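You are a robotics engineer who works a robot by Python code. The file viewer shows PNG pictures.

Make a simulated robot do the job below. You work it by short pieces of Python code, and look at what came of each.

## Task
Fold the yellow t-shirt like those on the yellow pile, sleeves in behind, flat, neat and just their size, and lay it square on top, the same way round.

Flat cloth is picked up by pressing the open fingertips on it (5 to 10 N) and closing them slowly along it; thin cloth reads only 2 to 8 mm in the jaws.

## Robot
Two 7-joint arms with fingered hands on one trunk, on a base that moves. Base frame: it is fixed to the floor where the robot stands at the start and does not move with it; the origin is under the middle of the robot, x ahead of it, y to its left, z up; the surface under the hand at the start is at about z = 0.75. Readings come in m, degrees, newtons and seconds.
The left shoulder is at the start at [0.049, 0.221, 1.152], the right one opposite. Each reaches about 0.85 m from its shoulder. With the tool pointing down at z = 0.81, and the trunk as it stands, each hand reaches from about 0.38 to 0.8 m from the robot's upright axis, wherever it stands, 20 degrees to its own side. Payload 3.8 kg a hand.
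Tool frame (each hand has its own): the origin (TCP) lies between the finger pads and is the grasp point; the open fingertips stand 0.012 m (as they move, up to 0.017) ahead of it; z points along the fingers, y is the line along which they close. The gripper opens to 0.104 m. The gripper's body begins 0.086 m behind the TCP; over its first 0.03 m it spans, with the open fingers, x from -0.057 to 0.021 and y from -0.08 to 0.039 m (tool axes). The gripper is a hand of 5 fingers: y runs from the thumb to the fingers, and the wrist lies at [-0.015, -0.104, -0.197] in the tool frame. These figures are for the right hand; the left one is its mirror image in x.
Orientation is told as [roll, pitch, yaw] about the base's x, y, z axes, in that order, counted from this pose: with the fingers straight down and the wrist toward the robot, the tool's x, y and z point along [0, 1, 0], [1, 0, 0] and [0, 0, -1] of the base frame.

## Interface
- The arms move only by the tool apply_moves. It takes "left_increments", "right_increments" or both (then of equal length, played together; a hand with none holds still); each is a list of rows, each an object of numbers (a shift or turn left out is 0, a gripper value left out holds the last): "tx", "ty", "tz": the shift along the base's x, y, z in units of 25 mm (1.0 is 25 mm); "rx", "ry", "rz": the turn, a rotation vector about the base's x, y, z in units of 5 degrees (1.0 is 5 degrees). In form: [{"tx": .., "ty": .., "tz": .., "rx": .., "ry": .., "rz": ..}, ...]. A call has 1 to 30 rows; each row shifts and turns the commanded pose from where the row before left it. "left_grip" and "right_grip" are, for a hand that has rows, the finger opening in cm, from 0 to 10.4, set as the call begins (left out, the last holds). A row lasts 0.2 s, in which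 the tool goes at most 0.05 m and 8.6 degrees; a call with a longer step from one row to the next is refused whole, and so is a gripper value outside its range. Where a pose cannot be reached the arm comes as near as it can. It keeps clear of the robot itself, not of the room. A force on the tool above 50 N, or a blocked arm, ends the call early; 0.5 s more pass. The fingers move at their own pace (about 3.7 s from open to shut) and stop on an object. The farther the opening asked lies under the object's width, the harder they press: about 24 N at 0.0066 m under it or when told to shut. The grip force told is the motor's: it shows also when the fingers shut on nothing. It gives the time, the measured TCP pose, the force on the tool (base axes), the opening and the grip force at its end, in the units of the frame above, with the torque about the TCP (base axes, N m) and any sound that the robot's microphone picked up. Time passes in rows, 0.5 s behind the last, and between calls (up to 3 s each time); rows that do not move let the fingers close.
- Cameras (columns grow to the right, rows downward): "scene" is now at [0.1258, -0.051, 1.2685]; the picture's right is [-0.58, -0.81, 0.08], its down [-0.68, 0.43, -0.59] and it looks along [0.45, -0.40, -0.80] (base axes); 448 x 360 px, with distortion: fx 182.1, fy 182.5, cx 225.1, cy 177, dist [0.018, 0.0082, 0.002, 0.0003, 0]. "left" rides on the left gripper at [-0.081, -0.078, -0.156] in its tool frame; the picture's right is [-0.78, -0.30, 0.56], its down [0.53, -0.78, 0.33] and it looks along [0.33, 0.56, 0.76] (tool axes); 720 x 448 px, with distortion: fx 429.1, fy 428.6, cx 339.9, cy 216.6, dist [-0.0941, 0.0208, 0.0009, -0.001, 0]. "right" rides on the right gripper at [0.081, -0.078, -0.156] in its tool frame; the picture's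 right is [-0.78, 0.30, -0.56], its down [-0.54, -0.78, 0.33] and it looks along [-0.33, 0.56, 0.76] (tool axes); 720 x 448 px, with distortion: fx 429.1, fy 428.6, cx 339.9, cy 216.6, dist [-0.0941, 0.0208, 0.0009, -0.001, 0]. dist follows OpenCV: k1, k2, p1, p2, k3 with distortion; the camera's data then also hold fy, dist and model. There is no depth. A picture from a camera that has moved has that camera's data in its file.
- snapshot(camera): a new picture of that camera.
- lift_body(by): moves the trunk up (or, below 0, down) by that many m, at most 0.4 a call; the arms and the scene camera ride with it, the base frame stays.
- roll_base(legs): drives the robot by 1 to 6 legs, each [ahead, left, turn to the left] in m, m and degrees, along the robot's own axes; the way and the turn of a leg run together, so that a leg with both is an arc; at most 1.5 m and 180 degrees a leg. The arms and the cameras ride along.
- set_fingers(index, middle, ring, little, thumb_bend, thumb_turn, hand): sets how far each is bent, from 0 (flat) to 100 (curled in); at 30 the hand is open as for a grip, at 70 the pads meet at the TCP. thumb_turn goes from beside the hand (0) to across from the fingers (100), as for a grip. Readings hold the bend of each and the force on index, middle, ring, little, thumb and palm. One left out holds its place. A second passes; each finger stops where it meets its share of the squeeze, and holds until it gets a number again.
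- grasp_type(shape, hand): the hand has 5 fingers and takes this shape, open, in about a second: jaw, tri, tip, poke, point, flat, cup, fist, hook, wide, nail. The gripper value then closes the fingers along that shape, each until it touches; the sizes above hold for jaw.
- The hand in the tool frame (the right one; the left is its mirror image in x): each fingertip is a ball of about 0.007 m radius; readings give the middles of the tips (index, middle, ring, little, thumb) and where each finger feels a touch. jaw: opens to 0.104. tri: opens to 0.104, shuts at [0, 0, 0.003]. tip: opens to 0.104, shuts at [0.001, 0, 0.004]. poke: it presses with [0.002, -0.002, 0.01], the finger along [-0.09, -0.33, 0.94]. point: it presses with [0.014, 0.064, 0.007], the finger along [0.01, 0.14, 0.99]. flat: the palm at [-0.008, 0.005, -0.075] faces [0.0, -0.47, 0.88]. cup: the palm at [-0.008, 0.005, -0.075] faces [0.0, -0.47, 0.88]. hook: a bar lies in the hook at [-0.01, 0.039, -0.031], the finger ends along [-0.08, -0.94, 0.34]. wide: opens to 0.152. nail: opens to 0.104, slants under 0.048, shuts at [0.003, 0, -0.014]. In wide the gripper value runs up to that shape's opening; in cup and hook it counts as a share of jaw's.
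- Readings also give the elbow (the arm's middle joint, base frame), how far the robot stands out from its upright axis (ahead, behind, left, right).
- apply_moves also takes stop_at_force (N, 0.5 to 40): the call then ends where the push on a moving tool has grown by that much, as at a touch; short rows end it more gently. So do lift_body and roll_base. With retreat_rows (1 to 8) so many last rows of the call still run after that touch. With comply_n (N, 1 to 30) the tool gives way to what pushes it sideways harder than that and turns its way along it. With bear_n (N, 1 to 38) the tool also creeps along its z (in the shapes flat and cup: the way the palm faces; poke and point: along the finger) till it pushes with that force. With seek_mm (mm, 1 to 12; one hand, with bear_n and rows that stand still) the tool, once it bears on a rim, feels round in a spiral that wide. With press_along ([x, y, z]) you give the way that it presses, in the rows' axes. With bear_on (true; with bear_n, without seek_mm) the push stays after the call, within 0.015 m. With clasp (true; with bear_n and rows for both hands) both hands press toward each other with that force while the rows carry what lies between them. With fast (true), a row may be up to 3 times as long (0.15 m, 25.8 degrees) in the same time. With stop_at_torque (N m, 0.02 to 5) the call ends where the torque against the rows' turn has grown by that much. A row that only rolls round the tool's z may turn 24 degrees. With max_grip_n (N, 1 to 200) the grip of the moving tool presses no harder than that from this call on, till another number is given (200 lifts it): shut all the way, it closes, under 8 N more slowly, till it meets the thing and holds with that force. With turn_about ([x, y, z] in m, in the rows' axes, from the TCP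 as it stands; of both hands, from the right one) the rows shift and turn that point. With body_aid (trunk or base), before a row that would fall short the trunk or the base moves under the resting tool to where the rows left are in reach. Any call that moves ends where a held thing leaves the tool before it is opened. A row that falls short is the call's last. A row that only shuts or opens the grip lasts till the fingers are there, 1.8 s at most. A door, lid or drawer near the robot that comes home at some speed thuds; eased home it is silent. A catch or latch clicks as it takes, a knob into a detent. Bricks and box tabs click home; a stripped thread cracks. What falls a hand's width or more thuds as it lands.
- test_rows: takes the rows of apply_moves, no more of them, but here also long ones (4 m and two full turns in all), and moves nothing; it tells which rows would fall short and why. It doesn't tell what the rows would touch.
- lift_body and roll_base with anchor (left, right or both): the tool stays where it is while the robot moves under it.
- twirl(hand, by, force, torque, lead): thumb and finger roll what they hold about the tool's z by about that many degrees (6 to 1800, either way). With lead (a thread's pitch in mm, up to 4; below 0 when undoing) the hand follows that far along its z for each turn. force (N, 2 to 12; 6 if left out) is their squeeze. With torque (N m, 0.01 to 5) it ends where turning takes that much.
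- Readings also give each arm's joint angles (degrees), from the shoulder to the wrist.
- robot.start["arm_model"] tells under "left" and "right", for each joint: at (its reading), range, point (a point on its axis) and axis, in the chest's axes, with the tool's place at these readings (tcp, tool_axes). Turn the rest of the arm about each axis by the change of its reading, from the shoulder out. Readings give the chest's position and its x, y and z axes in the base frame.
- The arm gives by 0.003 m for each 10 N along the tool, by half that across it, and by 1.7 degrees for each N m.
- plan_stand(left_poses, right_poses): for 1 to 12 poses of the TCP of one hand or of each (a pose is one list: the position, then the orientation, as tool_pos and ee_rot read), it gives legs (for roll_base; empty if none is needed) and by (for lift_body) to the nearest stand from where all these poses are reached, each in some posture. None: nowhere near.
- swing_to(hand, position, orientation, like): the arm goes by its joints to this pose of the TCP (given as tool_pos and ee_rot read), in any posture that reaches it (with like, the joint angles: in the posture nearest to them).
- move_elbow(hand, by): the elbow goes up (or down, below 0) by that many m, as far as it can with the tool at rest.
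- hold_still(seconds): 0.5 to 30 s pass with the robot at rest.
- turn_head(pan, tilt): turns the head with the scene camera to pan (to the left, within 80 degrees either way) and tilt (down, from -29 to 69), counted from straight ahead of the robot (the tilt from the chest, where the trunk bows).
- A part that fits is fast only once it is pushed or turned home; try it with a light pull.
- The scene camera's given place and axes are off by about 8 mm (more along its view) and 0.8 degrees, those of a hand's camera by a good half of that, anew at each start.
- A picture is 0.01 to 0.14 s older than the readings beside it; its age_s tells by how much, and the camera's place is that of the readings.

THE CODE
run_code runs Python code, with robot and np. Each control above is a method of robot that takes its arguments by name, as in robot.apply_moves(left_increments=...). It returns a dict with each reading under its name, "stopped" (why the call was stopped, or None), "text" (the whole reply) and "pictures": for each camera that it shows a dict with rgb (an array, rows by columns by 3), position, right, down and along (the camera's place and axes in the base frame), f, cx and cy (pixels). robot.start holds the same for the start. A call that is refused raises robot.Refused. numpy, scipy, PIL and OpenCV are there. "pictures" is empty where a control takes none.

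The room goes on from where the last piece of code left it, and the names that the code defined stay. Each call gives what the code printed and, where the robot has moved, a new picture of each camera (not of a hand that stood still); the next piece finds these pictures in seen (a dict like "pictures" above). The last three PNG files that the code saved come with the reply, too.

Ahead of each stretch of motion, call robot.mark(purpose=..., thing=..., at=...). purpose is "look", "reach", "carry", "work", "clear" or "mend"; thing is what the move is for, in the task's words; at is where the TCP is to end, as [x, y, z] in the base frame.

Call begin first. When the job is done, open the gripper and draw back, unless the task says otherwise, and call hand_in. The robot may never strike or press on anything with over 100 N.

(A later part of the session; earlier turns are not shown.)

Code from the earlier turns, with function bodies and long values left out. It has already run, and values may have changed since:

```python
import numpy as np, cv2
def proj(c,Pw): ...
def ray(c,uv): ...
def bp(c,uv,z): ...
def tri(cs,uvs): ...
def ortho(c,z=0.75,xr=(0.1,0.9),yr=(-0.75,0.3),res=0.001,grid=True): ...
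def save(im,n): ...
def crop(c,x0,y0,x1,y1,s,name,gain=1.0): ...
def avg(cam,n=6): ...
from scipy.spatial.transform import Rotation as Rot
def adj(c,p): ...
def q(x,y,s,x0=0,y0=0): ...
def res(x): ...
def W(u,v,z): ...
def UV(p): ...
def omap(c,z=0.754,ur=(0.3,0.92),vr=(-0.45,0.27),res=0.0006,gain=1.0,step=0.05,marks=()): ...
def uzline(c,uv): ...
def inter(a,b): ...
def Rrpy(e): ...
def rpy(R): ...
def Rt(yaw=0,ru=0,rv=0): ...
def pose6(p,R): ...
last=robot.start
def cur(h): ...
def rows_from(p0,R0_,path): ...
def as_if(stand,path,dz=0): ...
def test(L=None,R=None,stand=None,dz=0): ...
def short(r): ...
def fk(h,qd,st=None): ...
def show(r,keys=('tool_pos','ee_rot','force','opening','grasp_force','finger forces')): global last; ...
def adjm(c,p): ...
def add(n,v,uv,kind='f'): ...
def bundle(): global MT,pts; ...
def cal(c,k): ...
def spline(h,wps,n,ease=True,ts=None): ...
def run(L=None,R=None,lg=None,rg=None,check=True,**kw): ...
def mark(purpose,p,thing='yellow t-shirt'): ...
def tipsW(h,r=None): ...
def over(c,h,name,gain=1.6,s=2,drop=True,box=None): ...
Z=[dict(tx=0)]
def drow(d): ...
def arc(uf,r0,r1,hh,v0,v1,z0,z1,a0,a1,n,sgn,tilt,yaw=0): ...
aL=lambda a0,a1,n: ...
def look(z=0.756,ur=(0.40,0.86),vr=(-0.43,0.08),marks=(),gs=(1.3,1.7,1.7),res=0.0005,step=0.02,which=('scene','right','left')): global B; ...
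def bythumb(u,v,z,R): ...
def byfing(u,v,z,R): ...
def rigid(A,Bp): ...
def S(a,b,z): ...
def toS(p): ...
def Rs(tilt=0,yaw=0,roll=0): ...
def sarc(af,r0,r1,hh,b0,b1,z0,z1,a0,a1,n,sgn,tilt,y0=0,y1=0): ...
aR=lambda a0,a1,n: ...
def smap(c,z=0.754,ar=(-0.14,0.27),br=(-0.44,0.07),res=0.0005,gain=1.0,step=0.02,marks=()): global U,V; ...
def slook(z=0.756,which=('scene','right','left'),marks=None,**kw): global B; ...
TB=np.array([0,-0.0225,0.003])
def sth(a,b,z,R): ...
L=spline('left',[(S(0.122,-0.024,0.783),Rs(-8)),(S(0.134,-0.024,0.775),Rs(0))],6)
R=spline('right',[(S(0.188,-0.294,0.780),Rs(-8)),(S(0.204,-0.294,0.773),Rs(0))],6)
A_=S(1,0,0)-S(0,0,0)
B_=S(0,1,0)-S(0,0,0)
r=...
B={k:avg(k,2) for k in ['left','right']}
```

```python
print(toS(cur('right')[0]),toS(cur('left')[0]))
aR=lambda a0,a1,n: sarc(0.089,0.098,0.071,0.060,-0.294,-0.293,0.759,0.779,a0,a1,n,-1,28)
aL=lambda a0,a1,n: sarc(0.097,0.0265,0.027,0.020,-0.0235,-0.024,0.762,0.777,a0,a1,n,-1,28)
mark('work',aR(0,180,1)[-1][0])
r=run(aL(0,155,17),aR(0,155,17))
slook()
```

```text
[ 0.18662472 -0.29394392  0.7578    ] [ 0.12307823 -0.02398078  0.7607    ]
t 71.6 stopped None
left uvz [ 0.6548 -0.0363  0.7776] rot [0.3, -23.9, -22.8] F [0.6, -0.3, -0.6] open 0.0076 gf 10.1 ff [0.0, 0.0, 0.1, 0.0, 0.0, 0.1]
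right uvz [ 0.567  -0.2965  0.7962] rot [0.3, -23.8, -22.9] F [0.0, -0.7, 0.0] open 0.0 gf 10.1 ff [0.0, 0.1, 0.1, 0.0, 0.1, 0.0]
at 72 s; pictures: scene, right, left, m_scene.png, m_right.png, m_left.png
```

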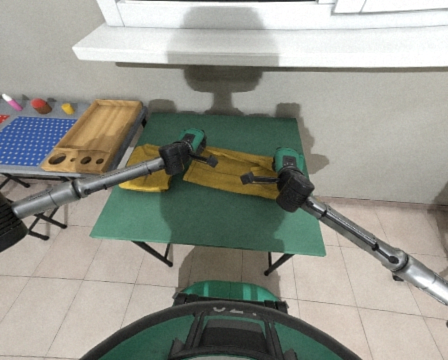

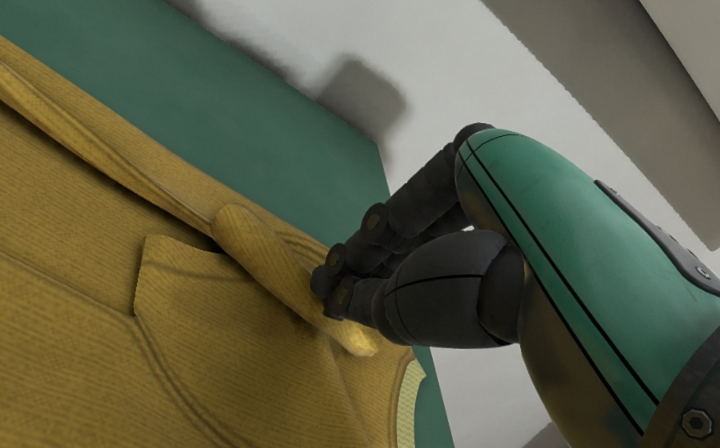

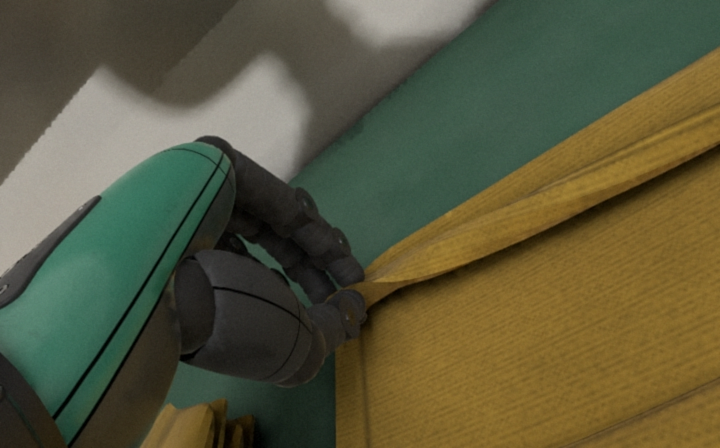

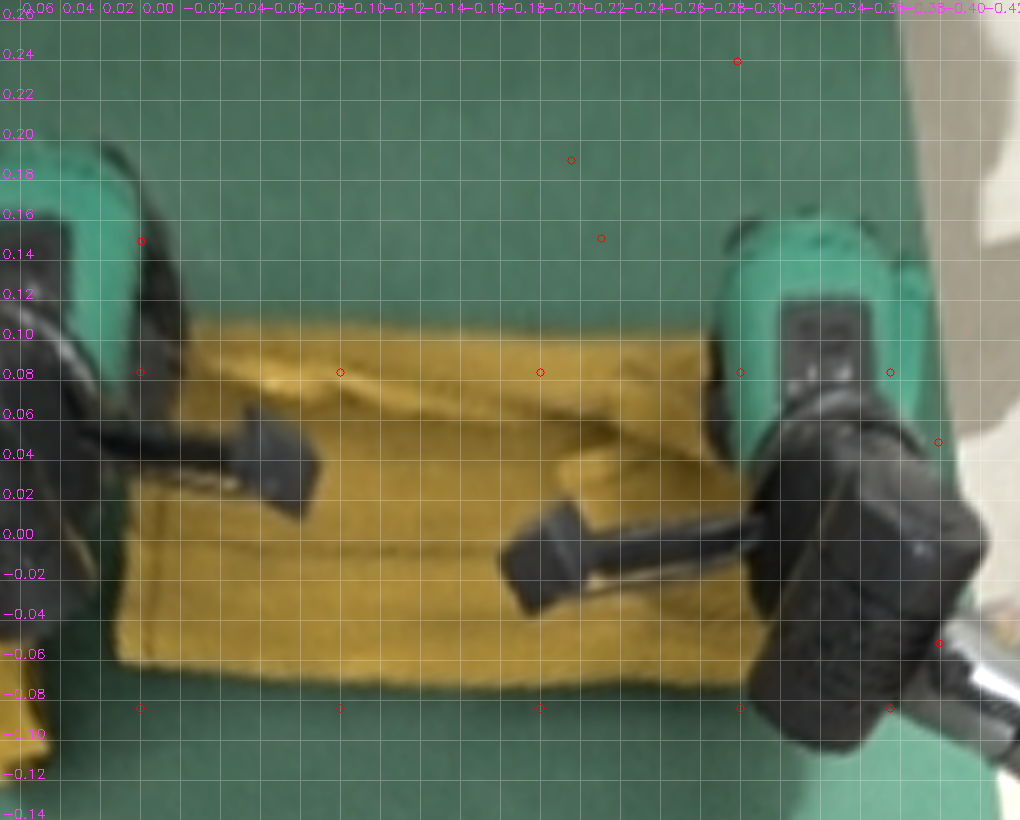

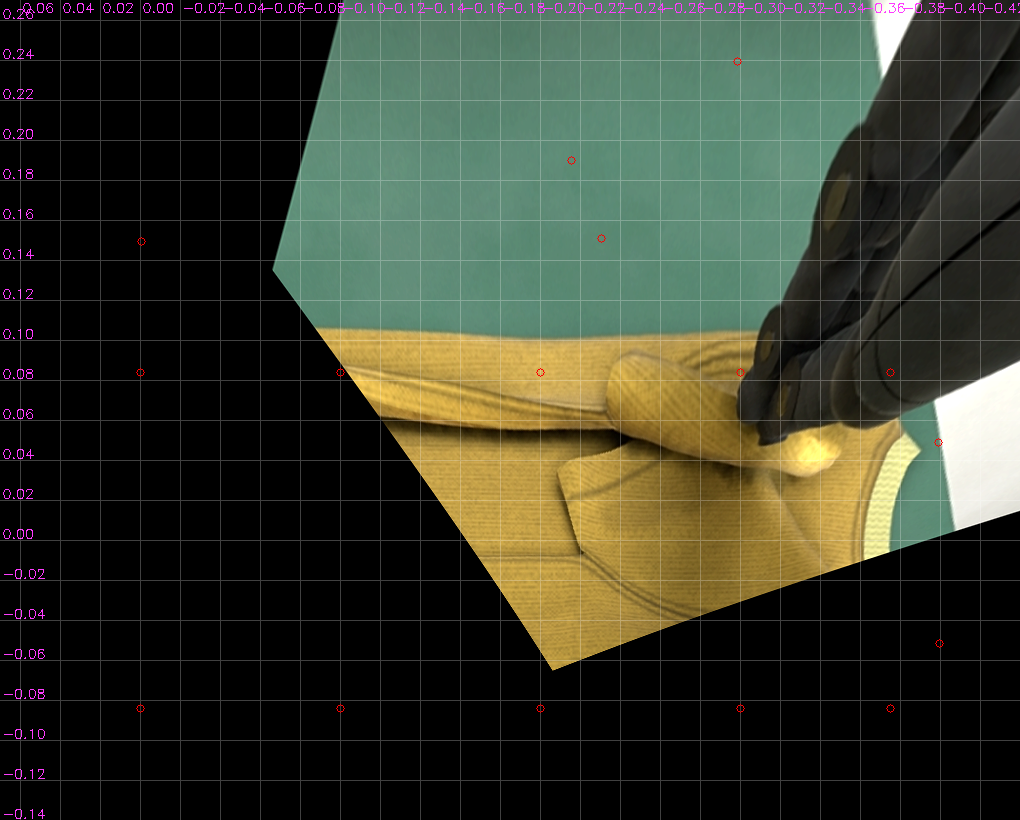

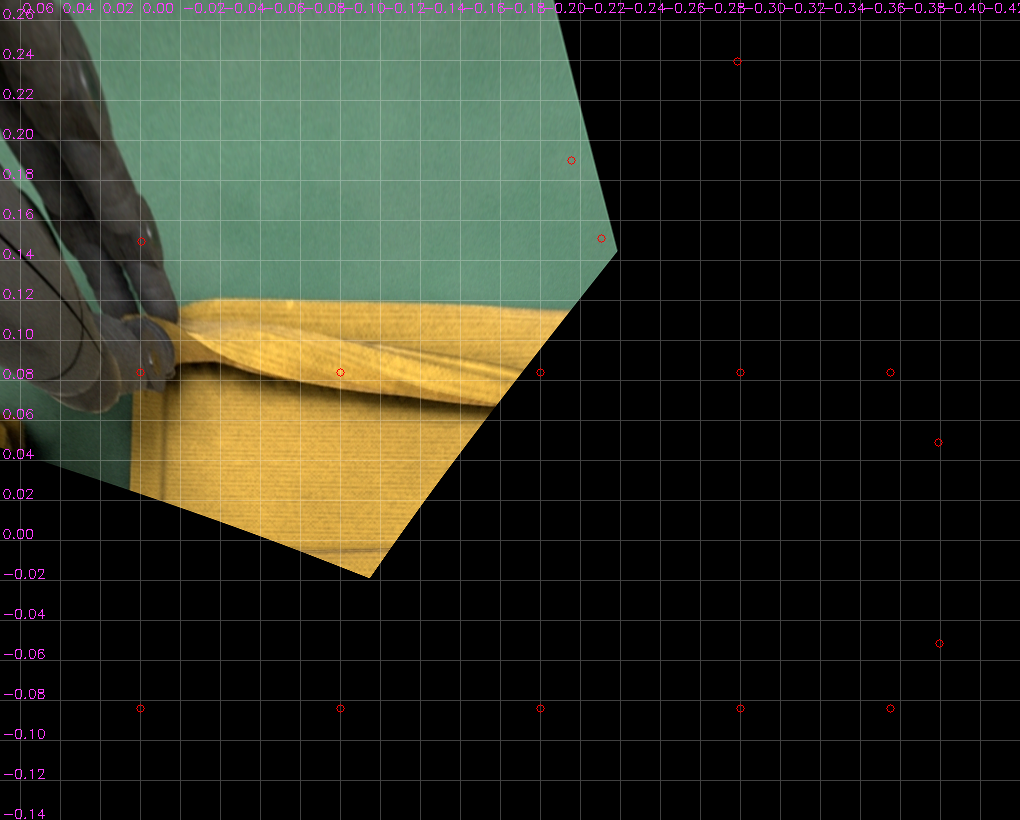

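```python
R=spline('right',[(S(0.014,-0.293,0.787),Rs(-27)),(S(0.007,-0.293,0.779),Rs(-28))],4)
L=spline('left',[(S(0.063,-0.024,0.776),Rs(-28))],4)
mark('work',R[-1][0])
r=run(L,R)
mark('clear',S(-0.002,-0.293,0.780))
r=run(spline('left',[(S(0.054,-0.024,0.779),Rs(-16))],5,ease=False),spline('right',[(S(-0.002,-0.293,0.780),Rs(-16))],5,ease=False),2.8,2.8)
slook()
```

```text
t 73.0 stopped None
left uvz [ 0.6467 -0.0359  0.7751] rot [0.0, -27.7, -22.6] F [0.7, -0.4, -0.5] open 0.0076 gf 9.8 ff [0.0, 0.0, 0.1, 0.0, 0.0, 0.0]
right uvz [ 0.5553 -0.2949  0.7789] rot [-0.1, -27.8, -22.7] F [-0.1, -0.9, 0.2] open 0.0 gf 9.9 ff [0.0, 0.0, 0.0, 0.0, 0.0, 0.1]
t 74.3 stopped None
left uvz [ 0.6384 -0.0343  0.7803] rot [-0.2, -16.2, -23.0] F [0.5, -0.2, -0.4] open 0.0266 gf 0.0 ff [0.0, 0.0, 0.1, 0.0, 0.0, 0.0]
right uvz [ 0.5451 -0.2929  0.7797] rot [0.1, -16.2, -22.9] F [-0.1, -0.6, 0.3] open 0.0274 gf 0.0 ff [0.0, 0.0, 0.0, 0.0, 0.1, 0.1]
at 74 s; pictures: scene, right, left, m_scene.png, m_right.png, m_left.png
```

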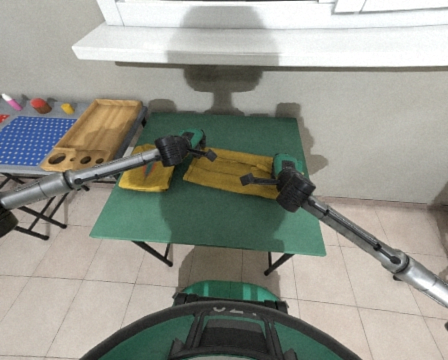

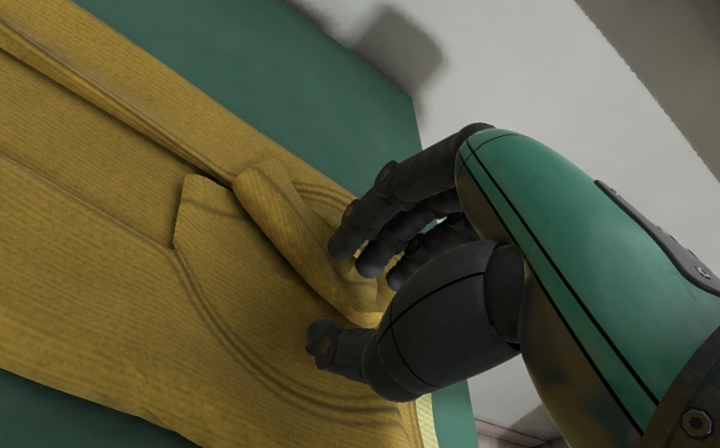

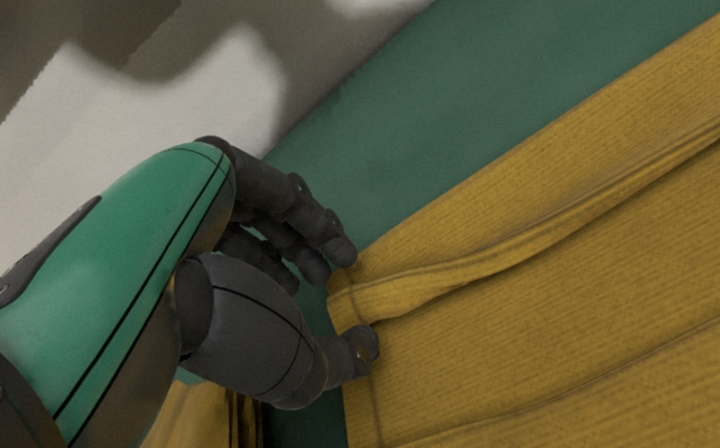

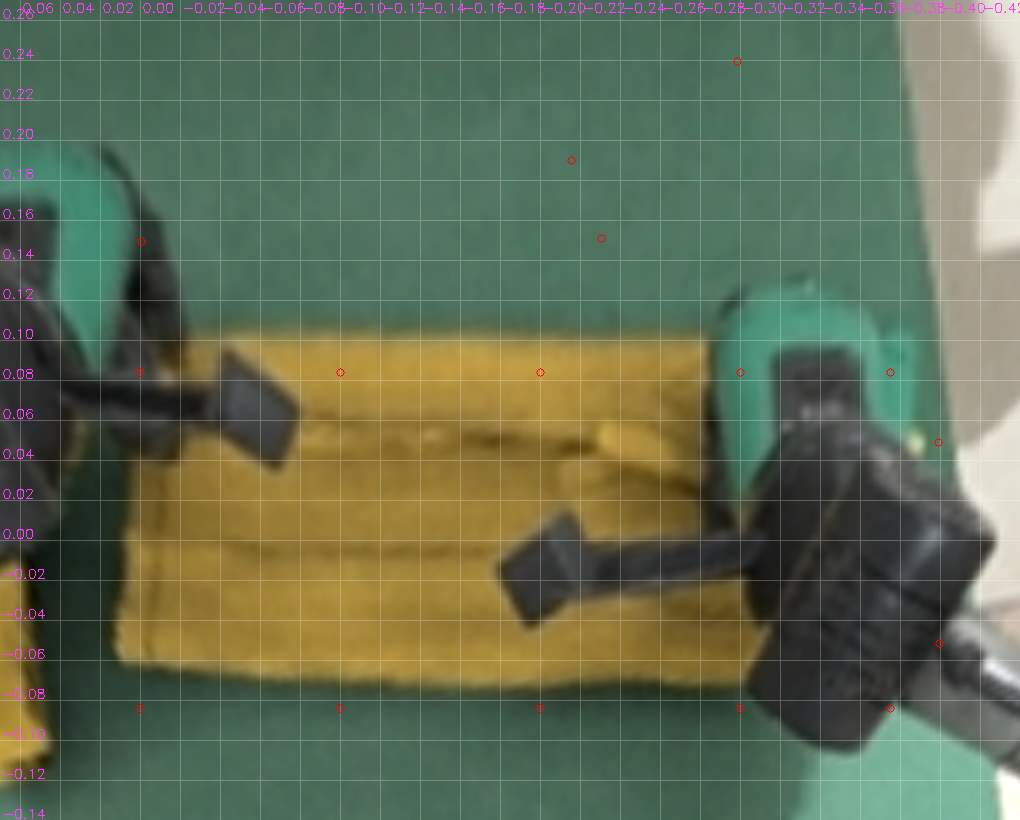

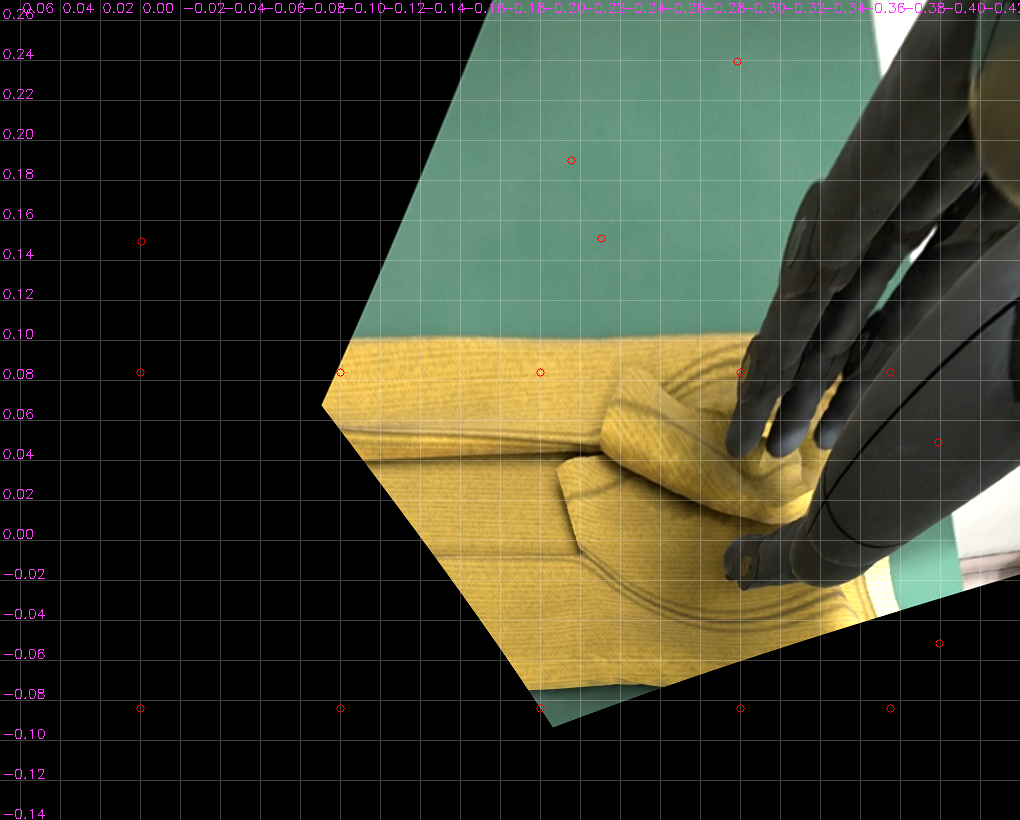

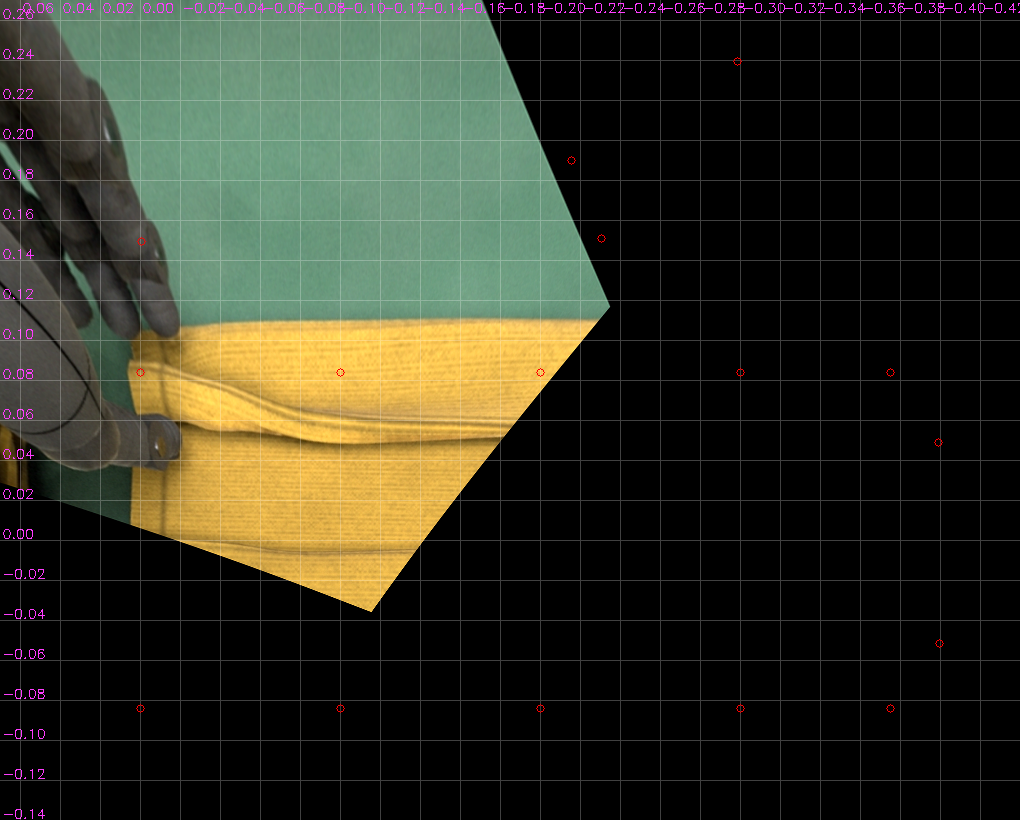

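```python
FMr=np.array([-0.010,0.0215,0.004]); FMl=np.array([0.010,0.0215,0.004])
def sfg(a,b,z,R,F=FMr): return (S(a,b,z)-R@F,R)
print(toS(tipsW('right')[1]),toS(tipsW('left')[1]))
R=spline('right',[sfg(0.045,-0.293,0.788,Rs(-2)),sfg(0.064,-0.286,0.777,Rs(10)),sfg(0.056,-0.284,0.769,Rs(16)),sfg(0.0,-0.289,0.767,Rs(18)),sfg(-0.045,-0.294,0.770,Rs(18)),sfg(-0.065,-0.294,0.788,Rs(16))],19,ease=False,ts=[0,0.14,0.28,0.39,0.68,0.88,1])
L=spline('left',[sfg(0.090,-0.016,0.783,Rs(-2),FMl),sfg(0.092,-0.014,0.779,Rs(10),FMl),sfg(0.088,-0.014,0.7765,Rs(16),FMl),sfg(0.060,-0.014,0.775,Rs(18),FMl),sfg(0.040,-0.014,0.778,Rs(18),FMl),sfg(0.03,-0.014,0.792,Rs(16),FMl)],19,ease=False,ts=[0,0.14,0.28,0.39,0.68,0.88,1])
mark('work',R[-1][0])
r=run(L,R)
slook()
```

```text
[ 0.01905492 -0.30333188  0.78105524] [ 0.07529106 -0.0125709   0.78207316]
t 79.0 stopped None
left uvz [ 0.5942 -0.0285  0.8015] rot [0.2, 16.0, -22.8] F [-0.5, 0.4, 0.5] open 0.0266 gf 0.0 ff [0.0, 0.0, 0.0, 0.0, 0.0, 0.1]
right uvz [ 0.4656 -0.2738  0.7983] rot [-0.2, 16.0, -22.9] F [-0.5, 0.3, -0.4] open 0.0274 gf 0.1 ff [0.0, 0.1, 0.0, 0.0, 0.0, 0.1]
at 79 s; pictures: scene, right, left, m_scene.png, m_right.png, m_left.png
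```

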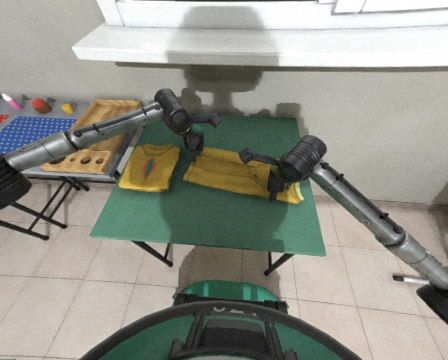

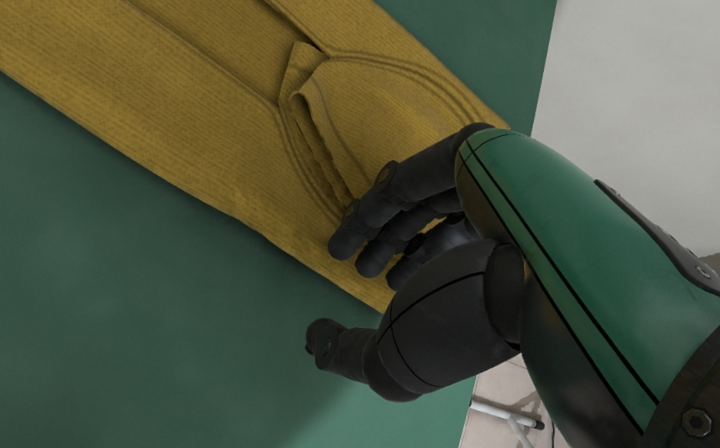

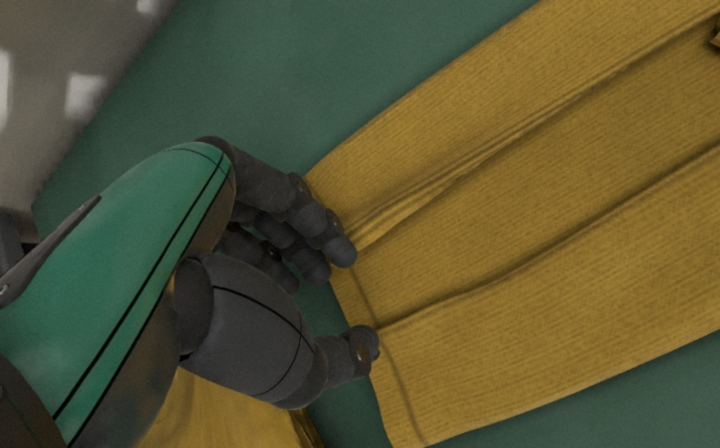

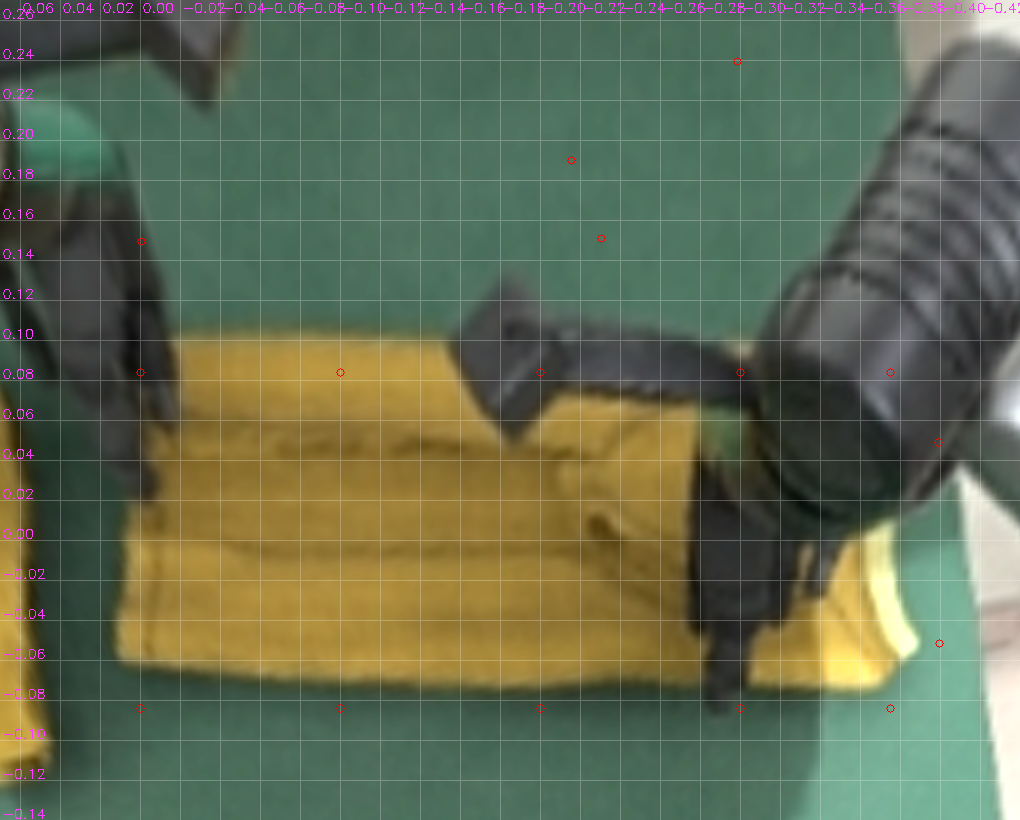

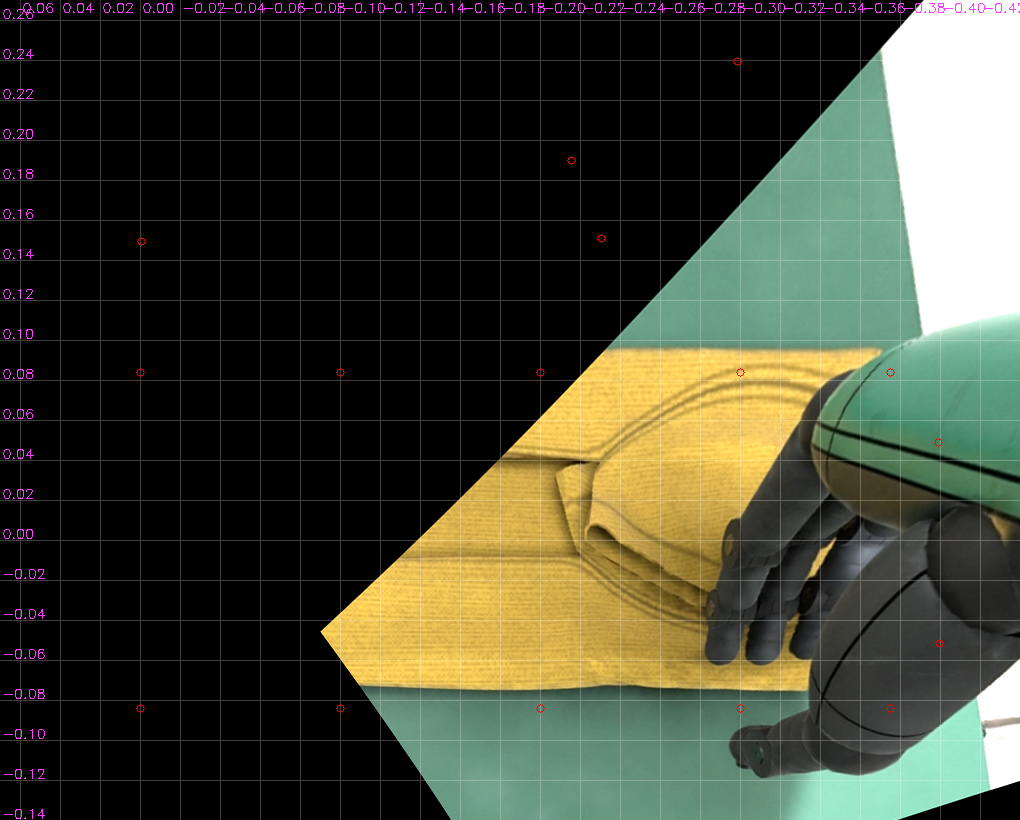

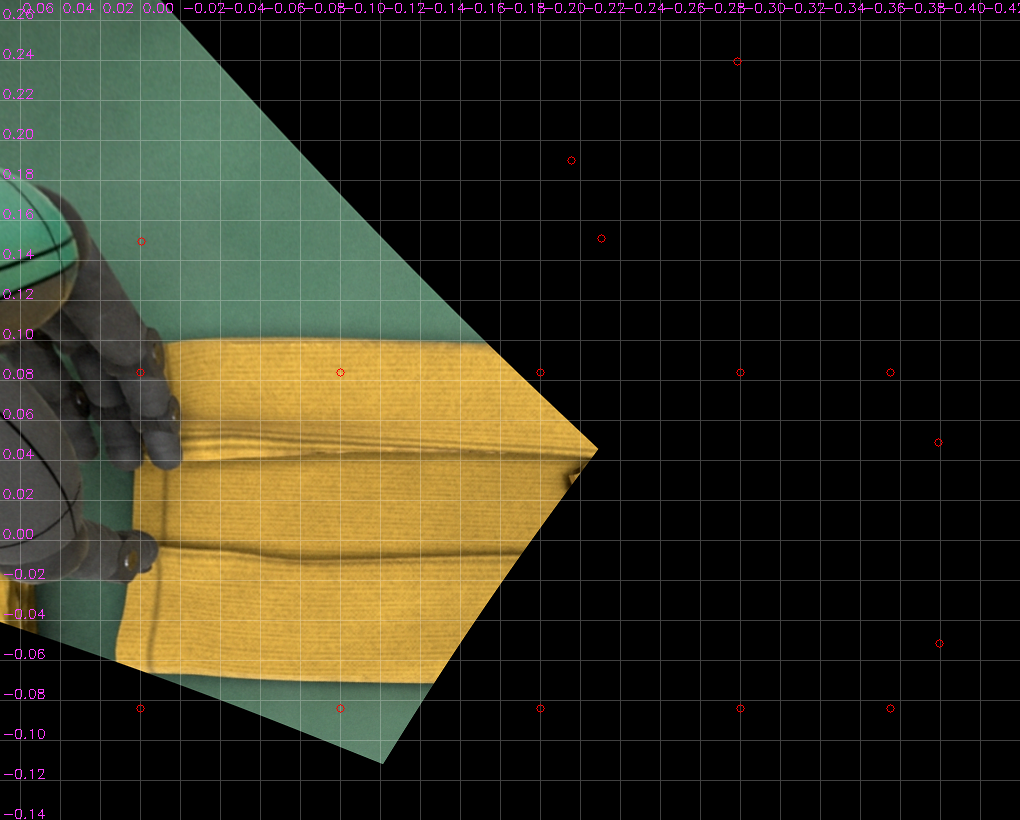

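```python
def Rh(yaw,lean=0,flip=0):
    """yaw in shirt axes; lean>0: wrist toward the robot; flip>0: wrist toward the collar"""
    return Rot.from_rotvec(A_*np.radians(flip)).as_matrix()@Rot.from_rotvec(-B_*np.radians(lean)).as_matrix()@Rs(0,yaw)
for nm,Rm in (('lean',Rh(0,20,0)),('flip',Rh(0,0,20))): print(nm,(-Rm[:,2]@A_).round(2),(-Rm[:,2]@B_).round(2))
def wrist(h,p,Rm): return p+Rm@np.array([0.015 if h=='left' else -0.015,-0.104,-0.197])
def sill(h,path): 
    d=[]
    for p,Rm in path:
        w=UV(wrist(h,p,Rm)); d.append(np.hypot(max(0.685-w[0],0),max(1.045-w[2],0,w[2]-1.078)))
    return np.round(d,3)
def harc(a0,a1,b0,bf,r1,hh,z0,z1,t0,t1,n,yaw,lean,flip):
    out=[]
    for t in np.linspace(t0,t1,n+1)[1:]:
        f=t/180; rr=(b0-bf)+(r1-(b0-bf))*f
        out.append((S(a0+(a1-a0)*f,bf+rr*np.cos(np.radians(t)),z0+(z1-z0)*f+hh*np.sin(np.radians(t))),Rh(yaw,lean*min(1,np.sin(np.radians(t))*1.5),flip*f)))
    return out
hL=lambda t0,t1,n: harc(-0.042,-0.049,-0.032,-0.197,0.128,0.095,0.763,0.790,t0,t1,n,-85,15,15)
hR=lambda t0,t1,n: harc(0.068,0.061,-0.034,-0.197,0.128,0.095,0.761,0.790,t0,t1,n,82,15,15)
apL=spline('left',[(S(-0.03,-0.02,0.805),Rs(5,-50)),(S(-0.042,-0.017,0.785),Rh(-85))],14)
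apR=spline('right',[(S(0.0,-0.17,0.815),Rs(0,40)),(S(0.068,-0.019,0.783),Rh(82))],14)
Lt=apL[3::5]+[(S(-0.042,-0.017,0.762),Rh(-85))]+hL(0,180,10); Rt_=apR[3::5]+[(S(0.068,-0.019,0.760),Rh(82))]+hR(0,180,10)
print(sill('right',apR),sill('right',hR(0,180,18)),sill('left',apL))
print('here',short(test(Lt,Rt_)))
for st in ((0.09,-0.17,0),(0.10,-0.2,0)): print(st,short(test(Lt,Rt_,stand=st)))
```

```text
lean -0.34 -0.0
flip 0.0 -0.34
[0.263 0.257 0.249 0.239 0.227 0.214 0.196 0.171 0.146 0.124 0.106 0.093
 0.084 0.08 ] [0.095 0.096 0.102 0.111 0.114 0.116 0.12  0.124 0.128 0.132 0.137 0.141
 0.145 0.149 0.144 0.14  0.137 0.137] [0.141 0.146 0.151 0.156 0.16  0.162 0.162 0.16  0.155 0.15  0.146 0.142
 0.139 0.136]
here every row is in reach
(0.09, -0.17, 0) every row is in reach
(0.1, -0.2, 0) every row is in reach
at 79 s; pictures: scene
```

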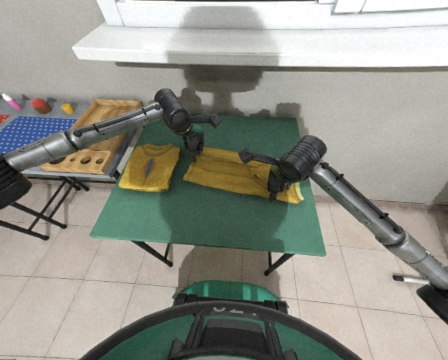

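```python
mark('reach',apR[-1][0])
apL=spline('left',[(S(-0.03,-0.02,0.805),Rs(5,-50)),(S(-0.042,-0.017,0.782),Rh(-85))],17)
apR=spline('right',[(S(0.0,-0.17,0.812),Rs(0,40)),(S(0.068,-0.019,0.779),Rh(82))],17)
r=run(apL,apR,3.0,3.0)
for h in ('left','right'):
    t,Rm,pj=fk(h,last[h+'_joint angles']); print(h,'wrist',UV(pj[5]).round(3),'elbow',UV(pj[3]).round(3),last[h+'_joint angles'])
slook(z=0.758,marks=[toS(t) for h in('left','right') for t in tipsW(h)],ar=(-0.12,0.16),br=(-0.43,0.08),res=0.0004)
```

```text
t 82.9 stopped None
left uvz [ 0.5443 -0.0144  0.7817] rot [-0.1, 0.0, -108.0] F [0.0, 0.0, 0.0] open 0.0289 gf 0.1 ff [0.1, 0.1, 0.1, 0.0, 0.0, 0.0]
right uvz [ 0.652  -0.0311  0.7786] rot [0.0, 0.2, 59.3] F [-0.2, -0.1, -0.1] open 0.0296 gf 0.0 ff [0.0, 0.0, 0.0, 0.0, 0.0, 0.1]
left wrist [0.565 0.089 0.979] elbow [0.286 0.254 1.035] [62.1, 47.9, -68.9, 86.6, 101.4, -64.8, -67.8]
right wrist [ 0.638 -0.135  0.977] elbow [ 0.365 -0.31   1.033] [69.6, -10.1, -57.0, 31.7, 70.5, -56.3, -47.2]
at 83 s; pictures: scene, right, left, m_scene.png, m_right.png, m_left.png
```

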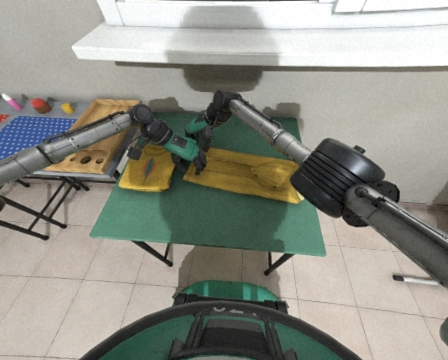

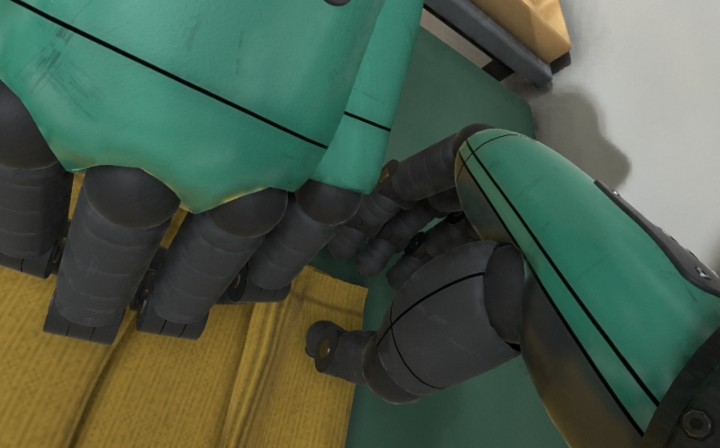

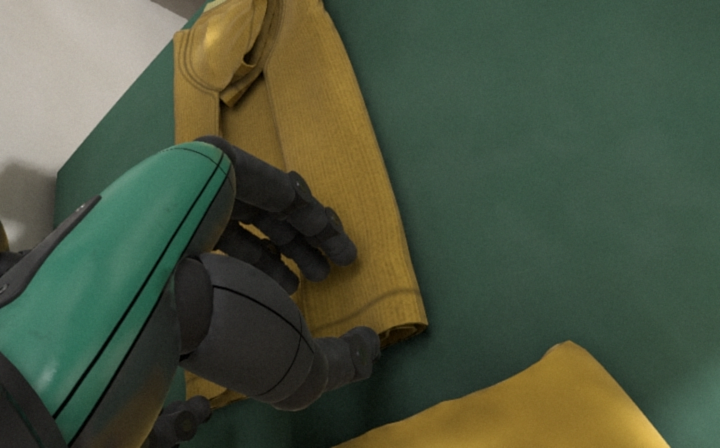

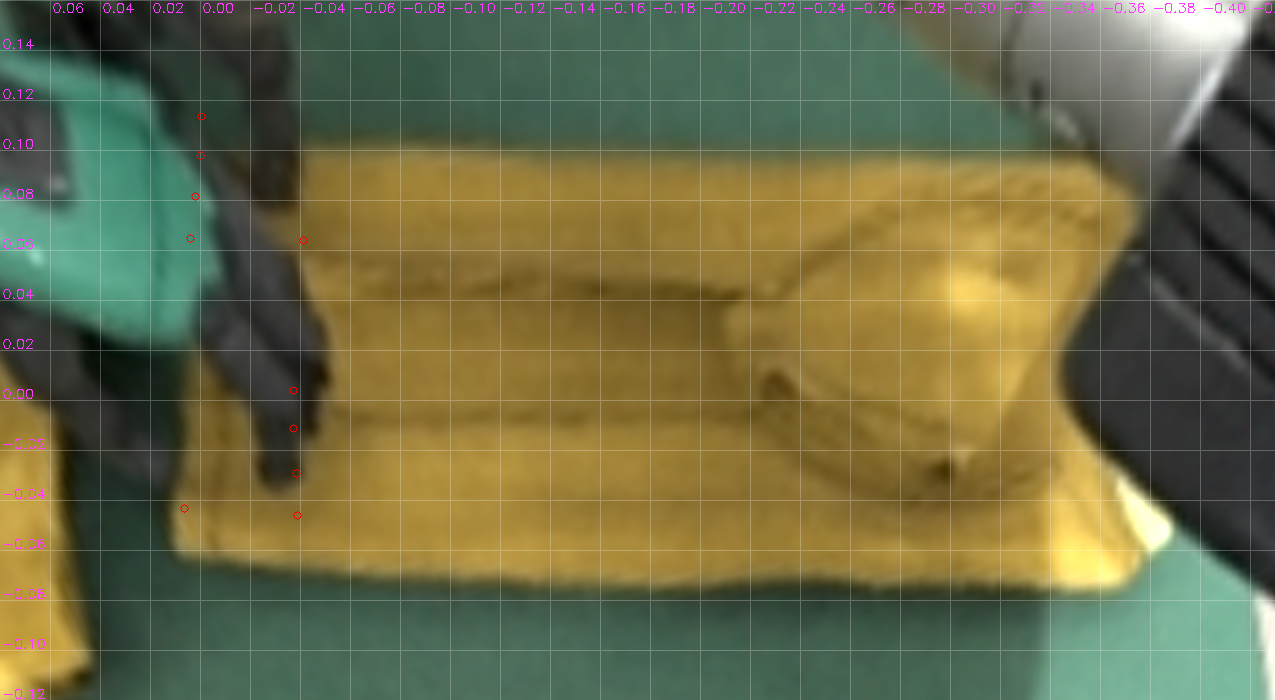

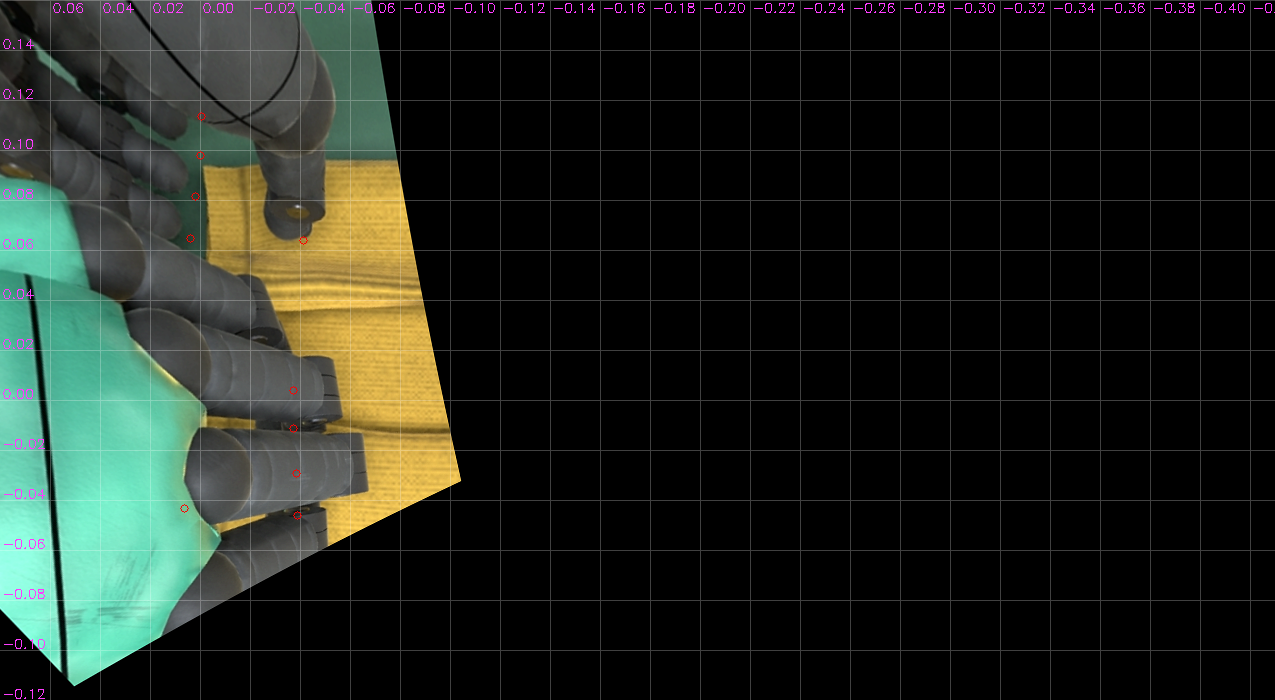

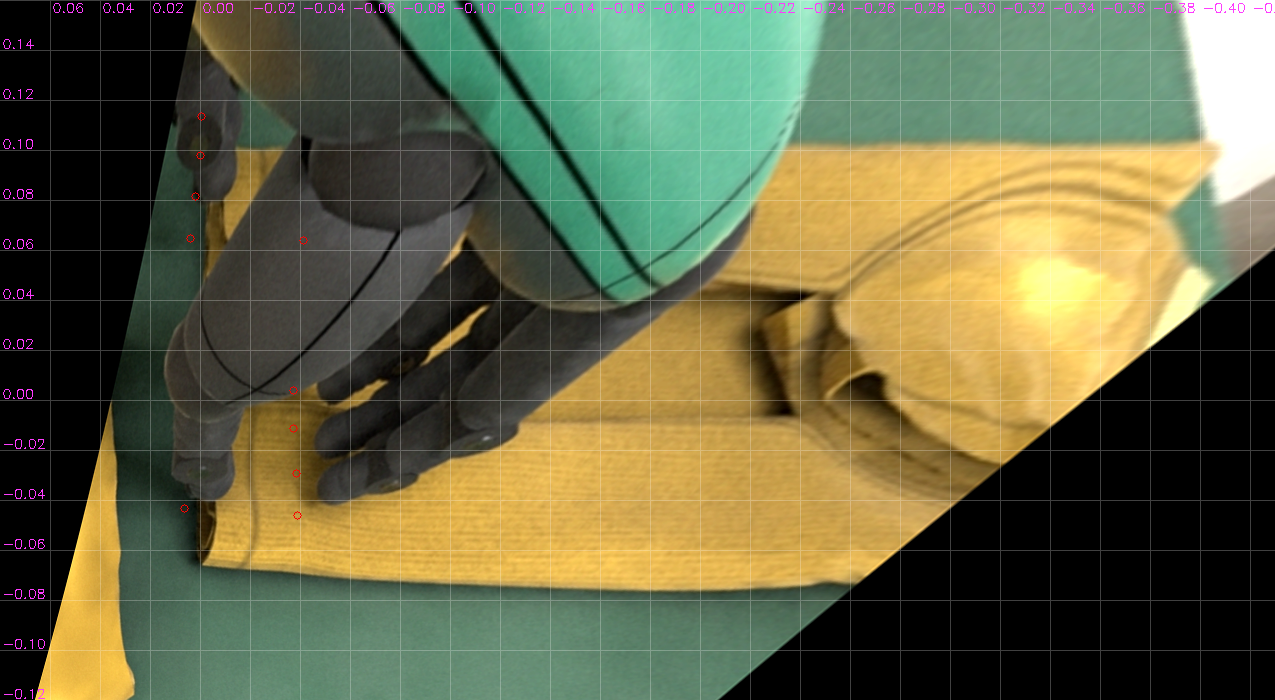

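```python
mark('reach',S(0.069,-0.030,0.760))
r=run(spline('left',[(S(-0.041,-0.023,0.774),Rh(-86)),(S(-0.041,-0.023,0.766),Rh(-86))],4),spline('right',[(S(0.069,-0.030,0.772),Rh(84)),(S(0.069,-0.030,0.764),Rh(84))],4))
r=robot.apply_moves(left_increments=Z*5,right_increments=Z*5,bear_n=7); show(r)
print([toS(t).round(4) for t in tipsW('left')[[0,1,4]]],[toS(t).round(4) for t in tipsW('right')[[0,1,4]]])
B={k:avg(k,2) for k in ['left','right']}
crop(B['left'],220,170,520,420,3,'c1.png',2.0); crop(B['right'],160,170,460,420,3,'c2.png',2.2)
```

```text
t 84.2 stopped None
left uvz [ 0.5442 -0.0212  0.7667] rot [-0.1, 0.0, -108.4] F [-0.2, 0.5, 2.7] open 0.0293 gf 0.1 ff [0.1, 0.0, 0.0, 0.0, 0.1, 0.0]
right uvz [ 0.6515 -0.0428  0.7646] rot [0.1, -0.1, 61.1] F [-0.3, -0.4, -0.2] open 0.0296 gf 0.1 ff [0.0, 0.0, 0.0, 0.0, 0.1, 0.1]
t 85.3 stopped None
left uvz [ 0.5444 -0.0218  0.7659] rot [0.1, -0.1, -108.3] F [1.0, 0.7, 6.1] open 0.0315 gf 0.1 ff [0.0, 0.0, 0.1, 0.0, 0.1, 0.0]
right uvz [ 0.6516 -0.042   0.7589] rot [0.0, -0.3, 61.1] F [-0.9, -0.9, 7.4] open 0.0304 gf 0.0 ff [0.0, 0.0, 0.1, 0.0, 0.0, 0.0]
[array([-0.0448, -0.0462,  0.7623]), array([-0.0283, -0.0457,  0.763 ]), array([-0.042 , -0.0008,  0.763 ])] [array([ 0.0651, -0.007 ,  0.7545]), array([ 0.082 , -0.0086,  0.7551]), array([ 0.066 , -0.0523,  0.7556])]
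at 85 s; pictures: scene, right, left, c1.png, c2.png
```

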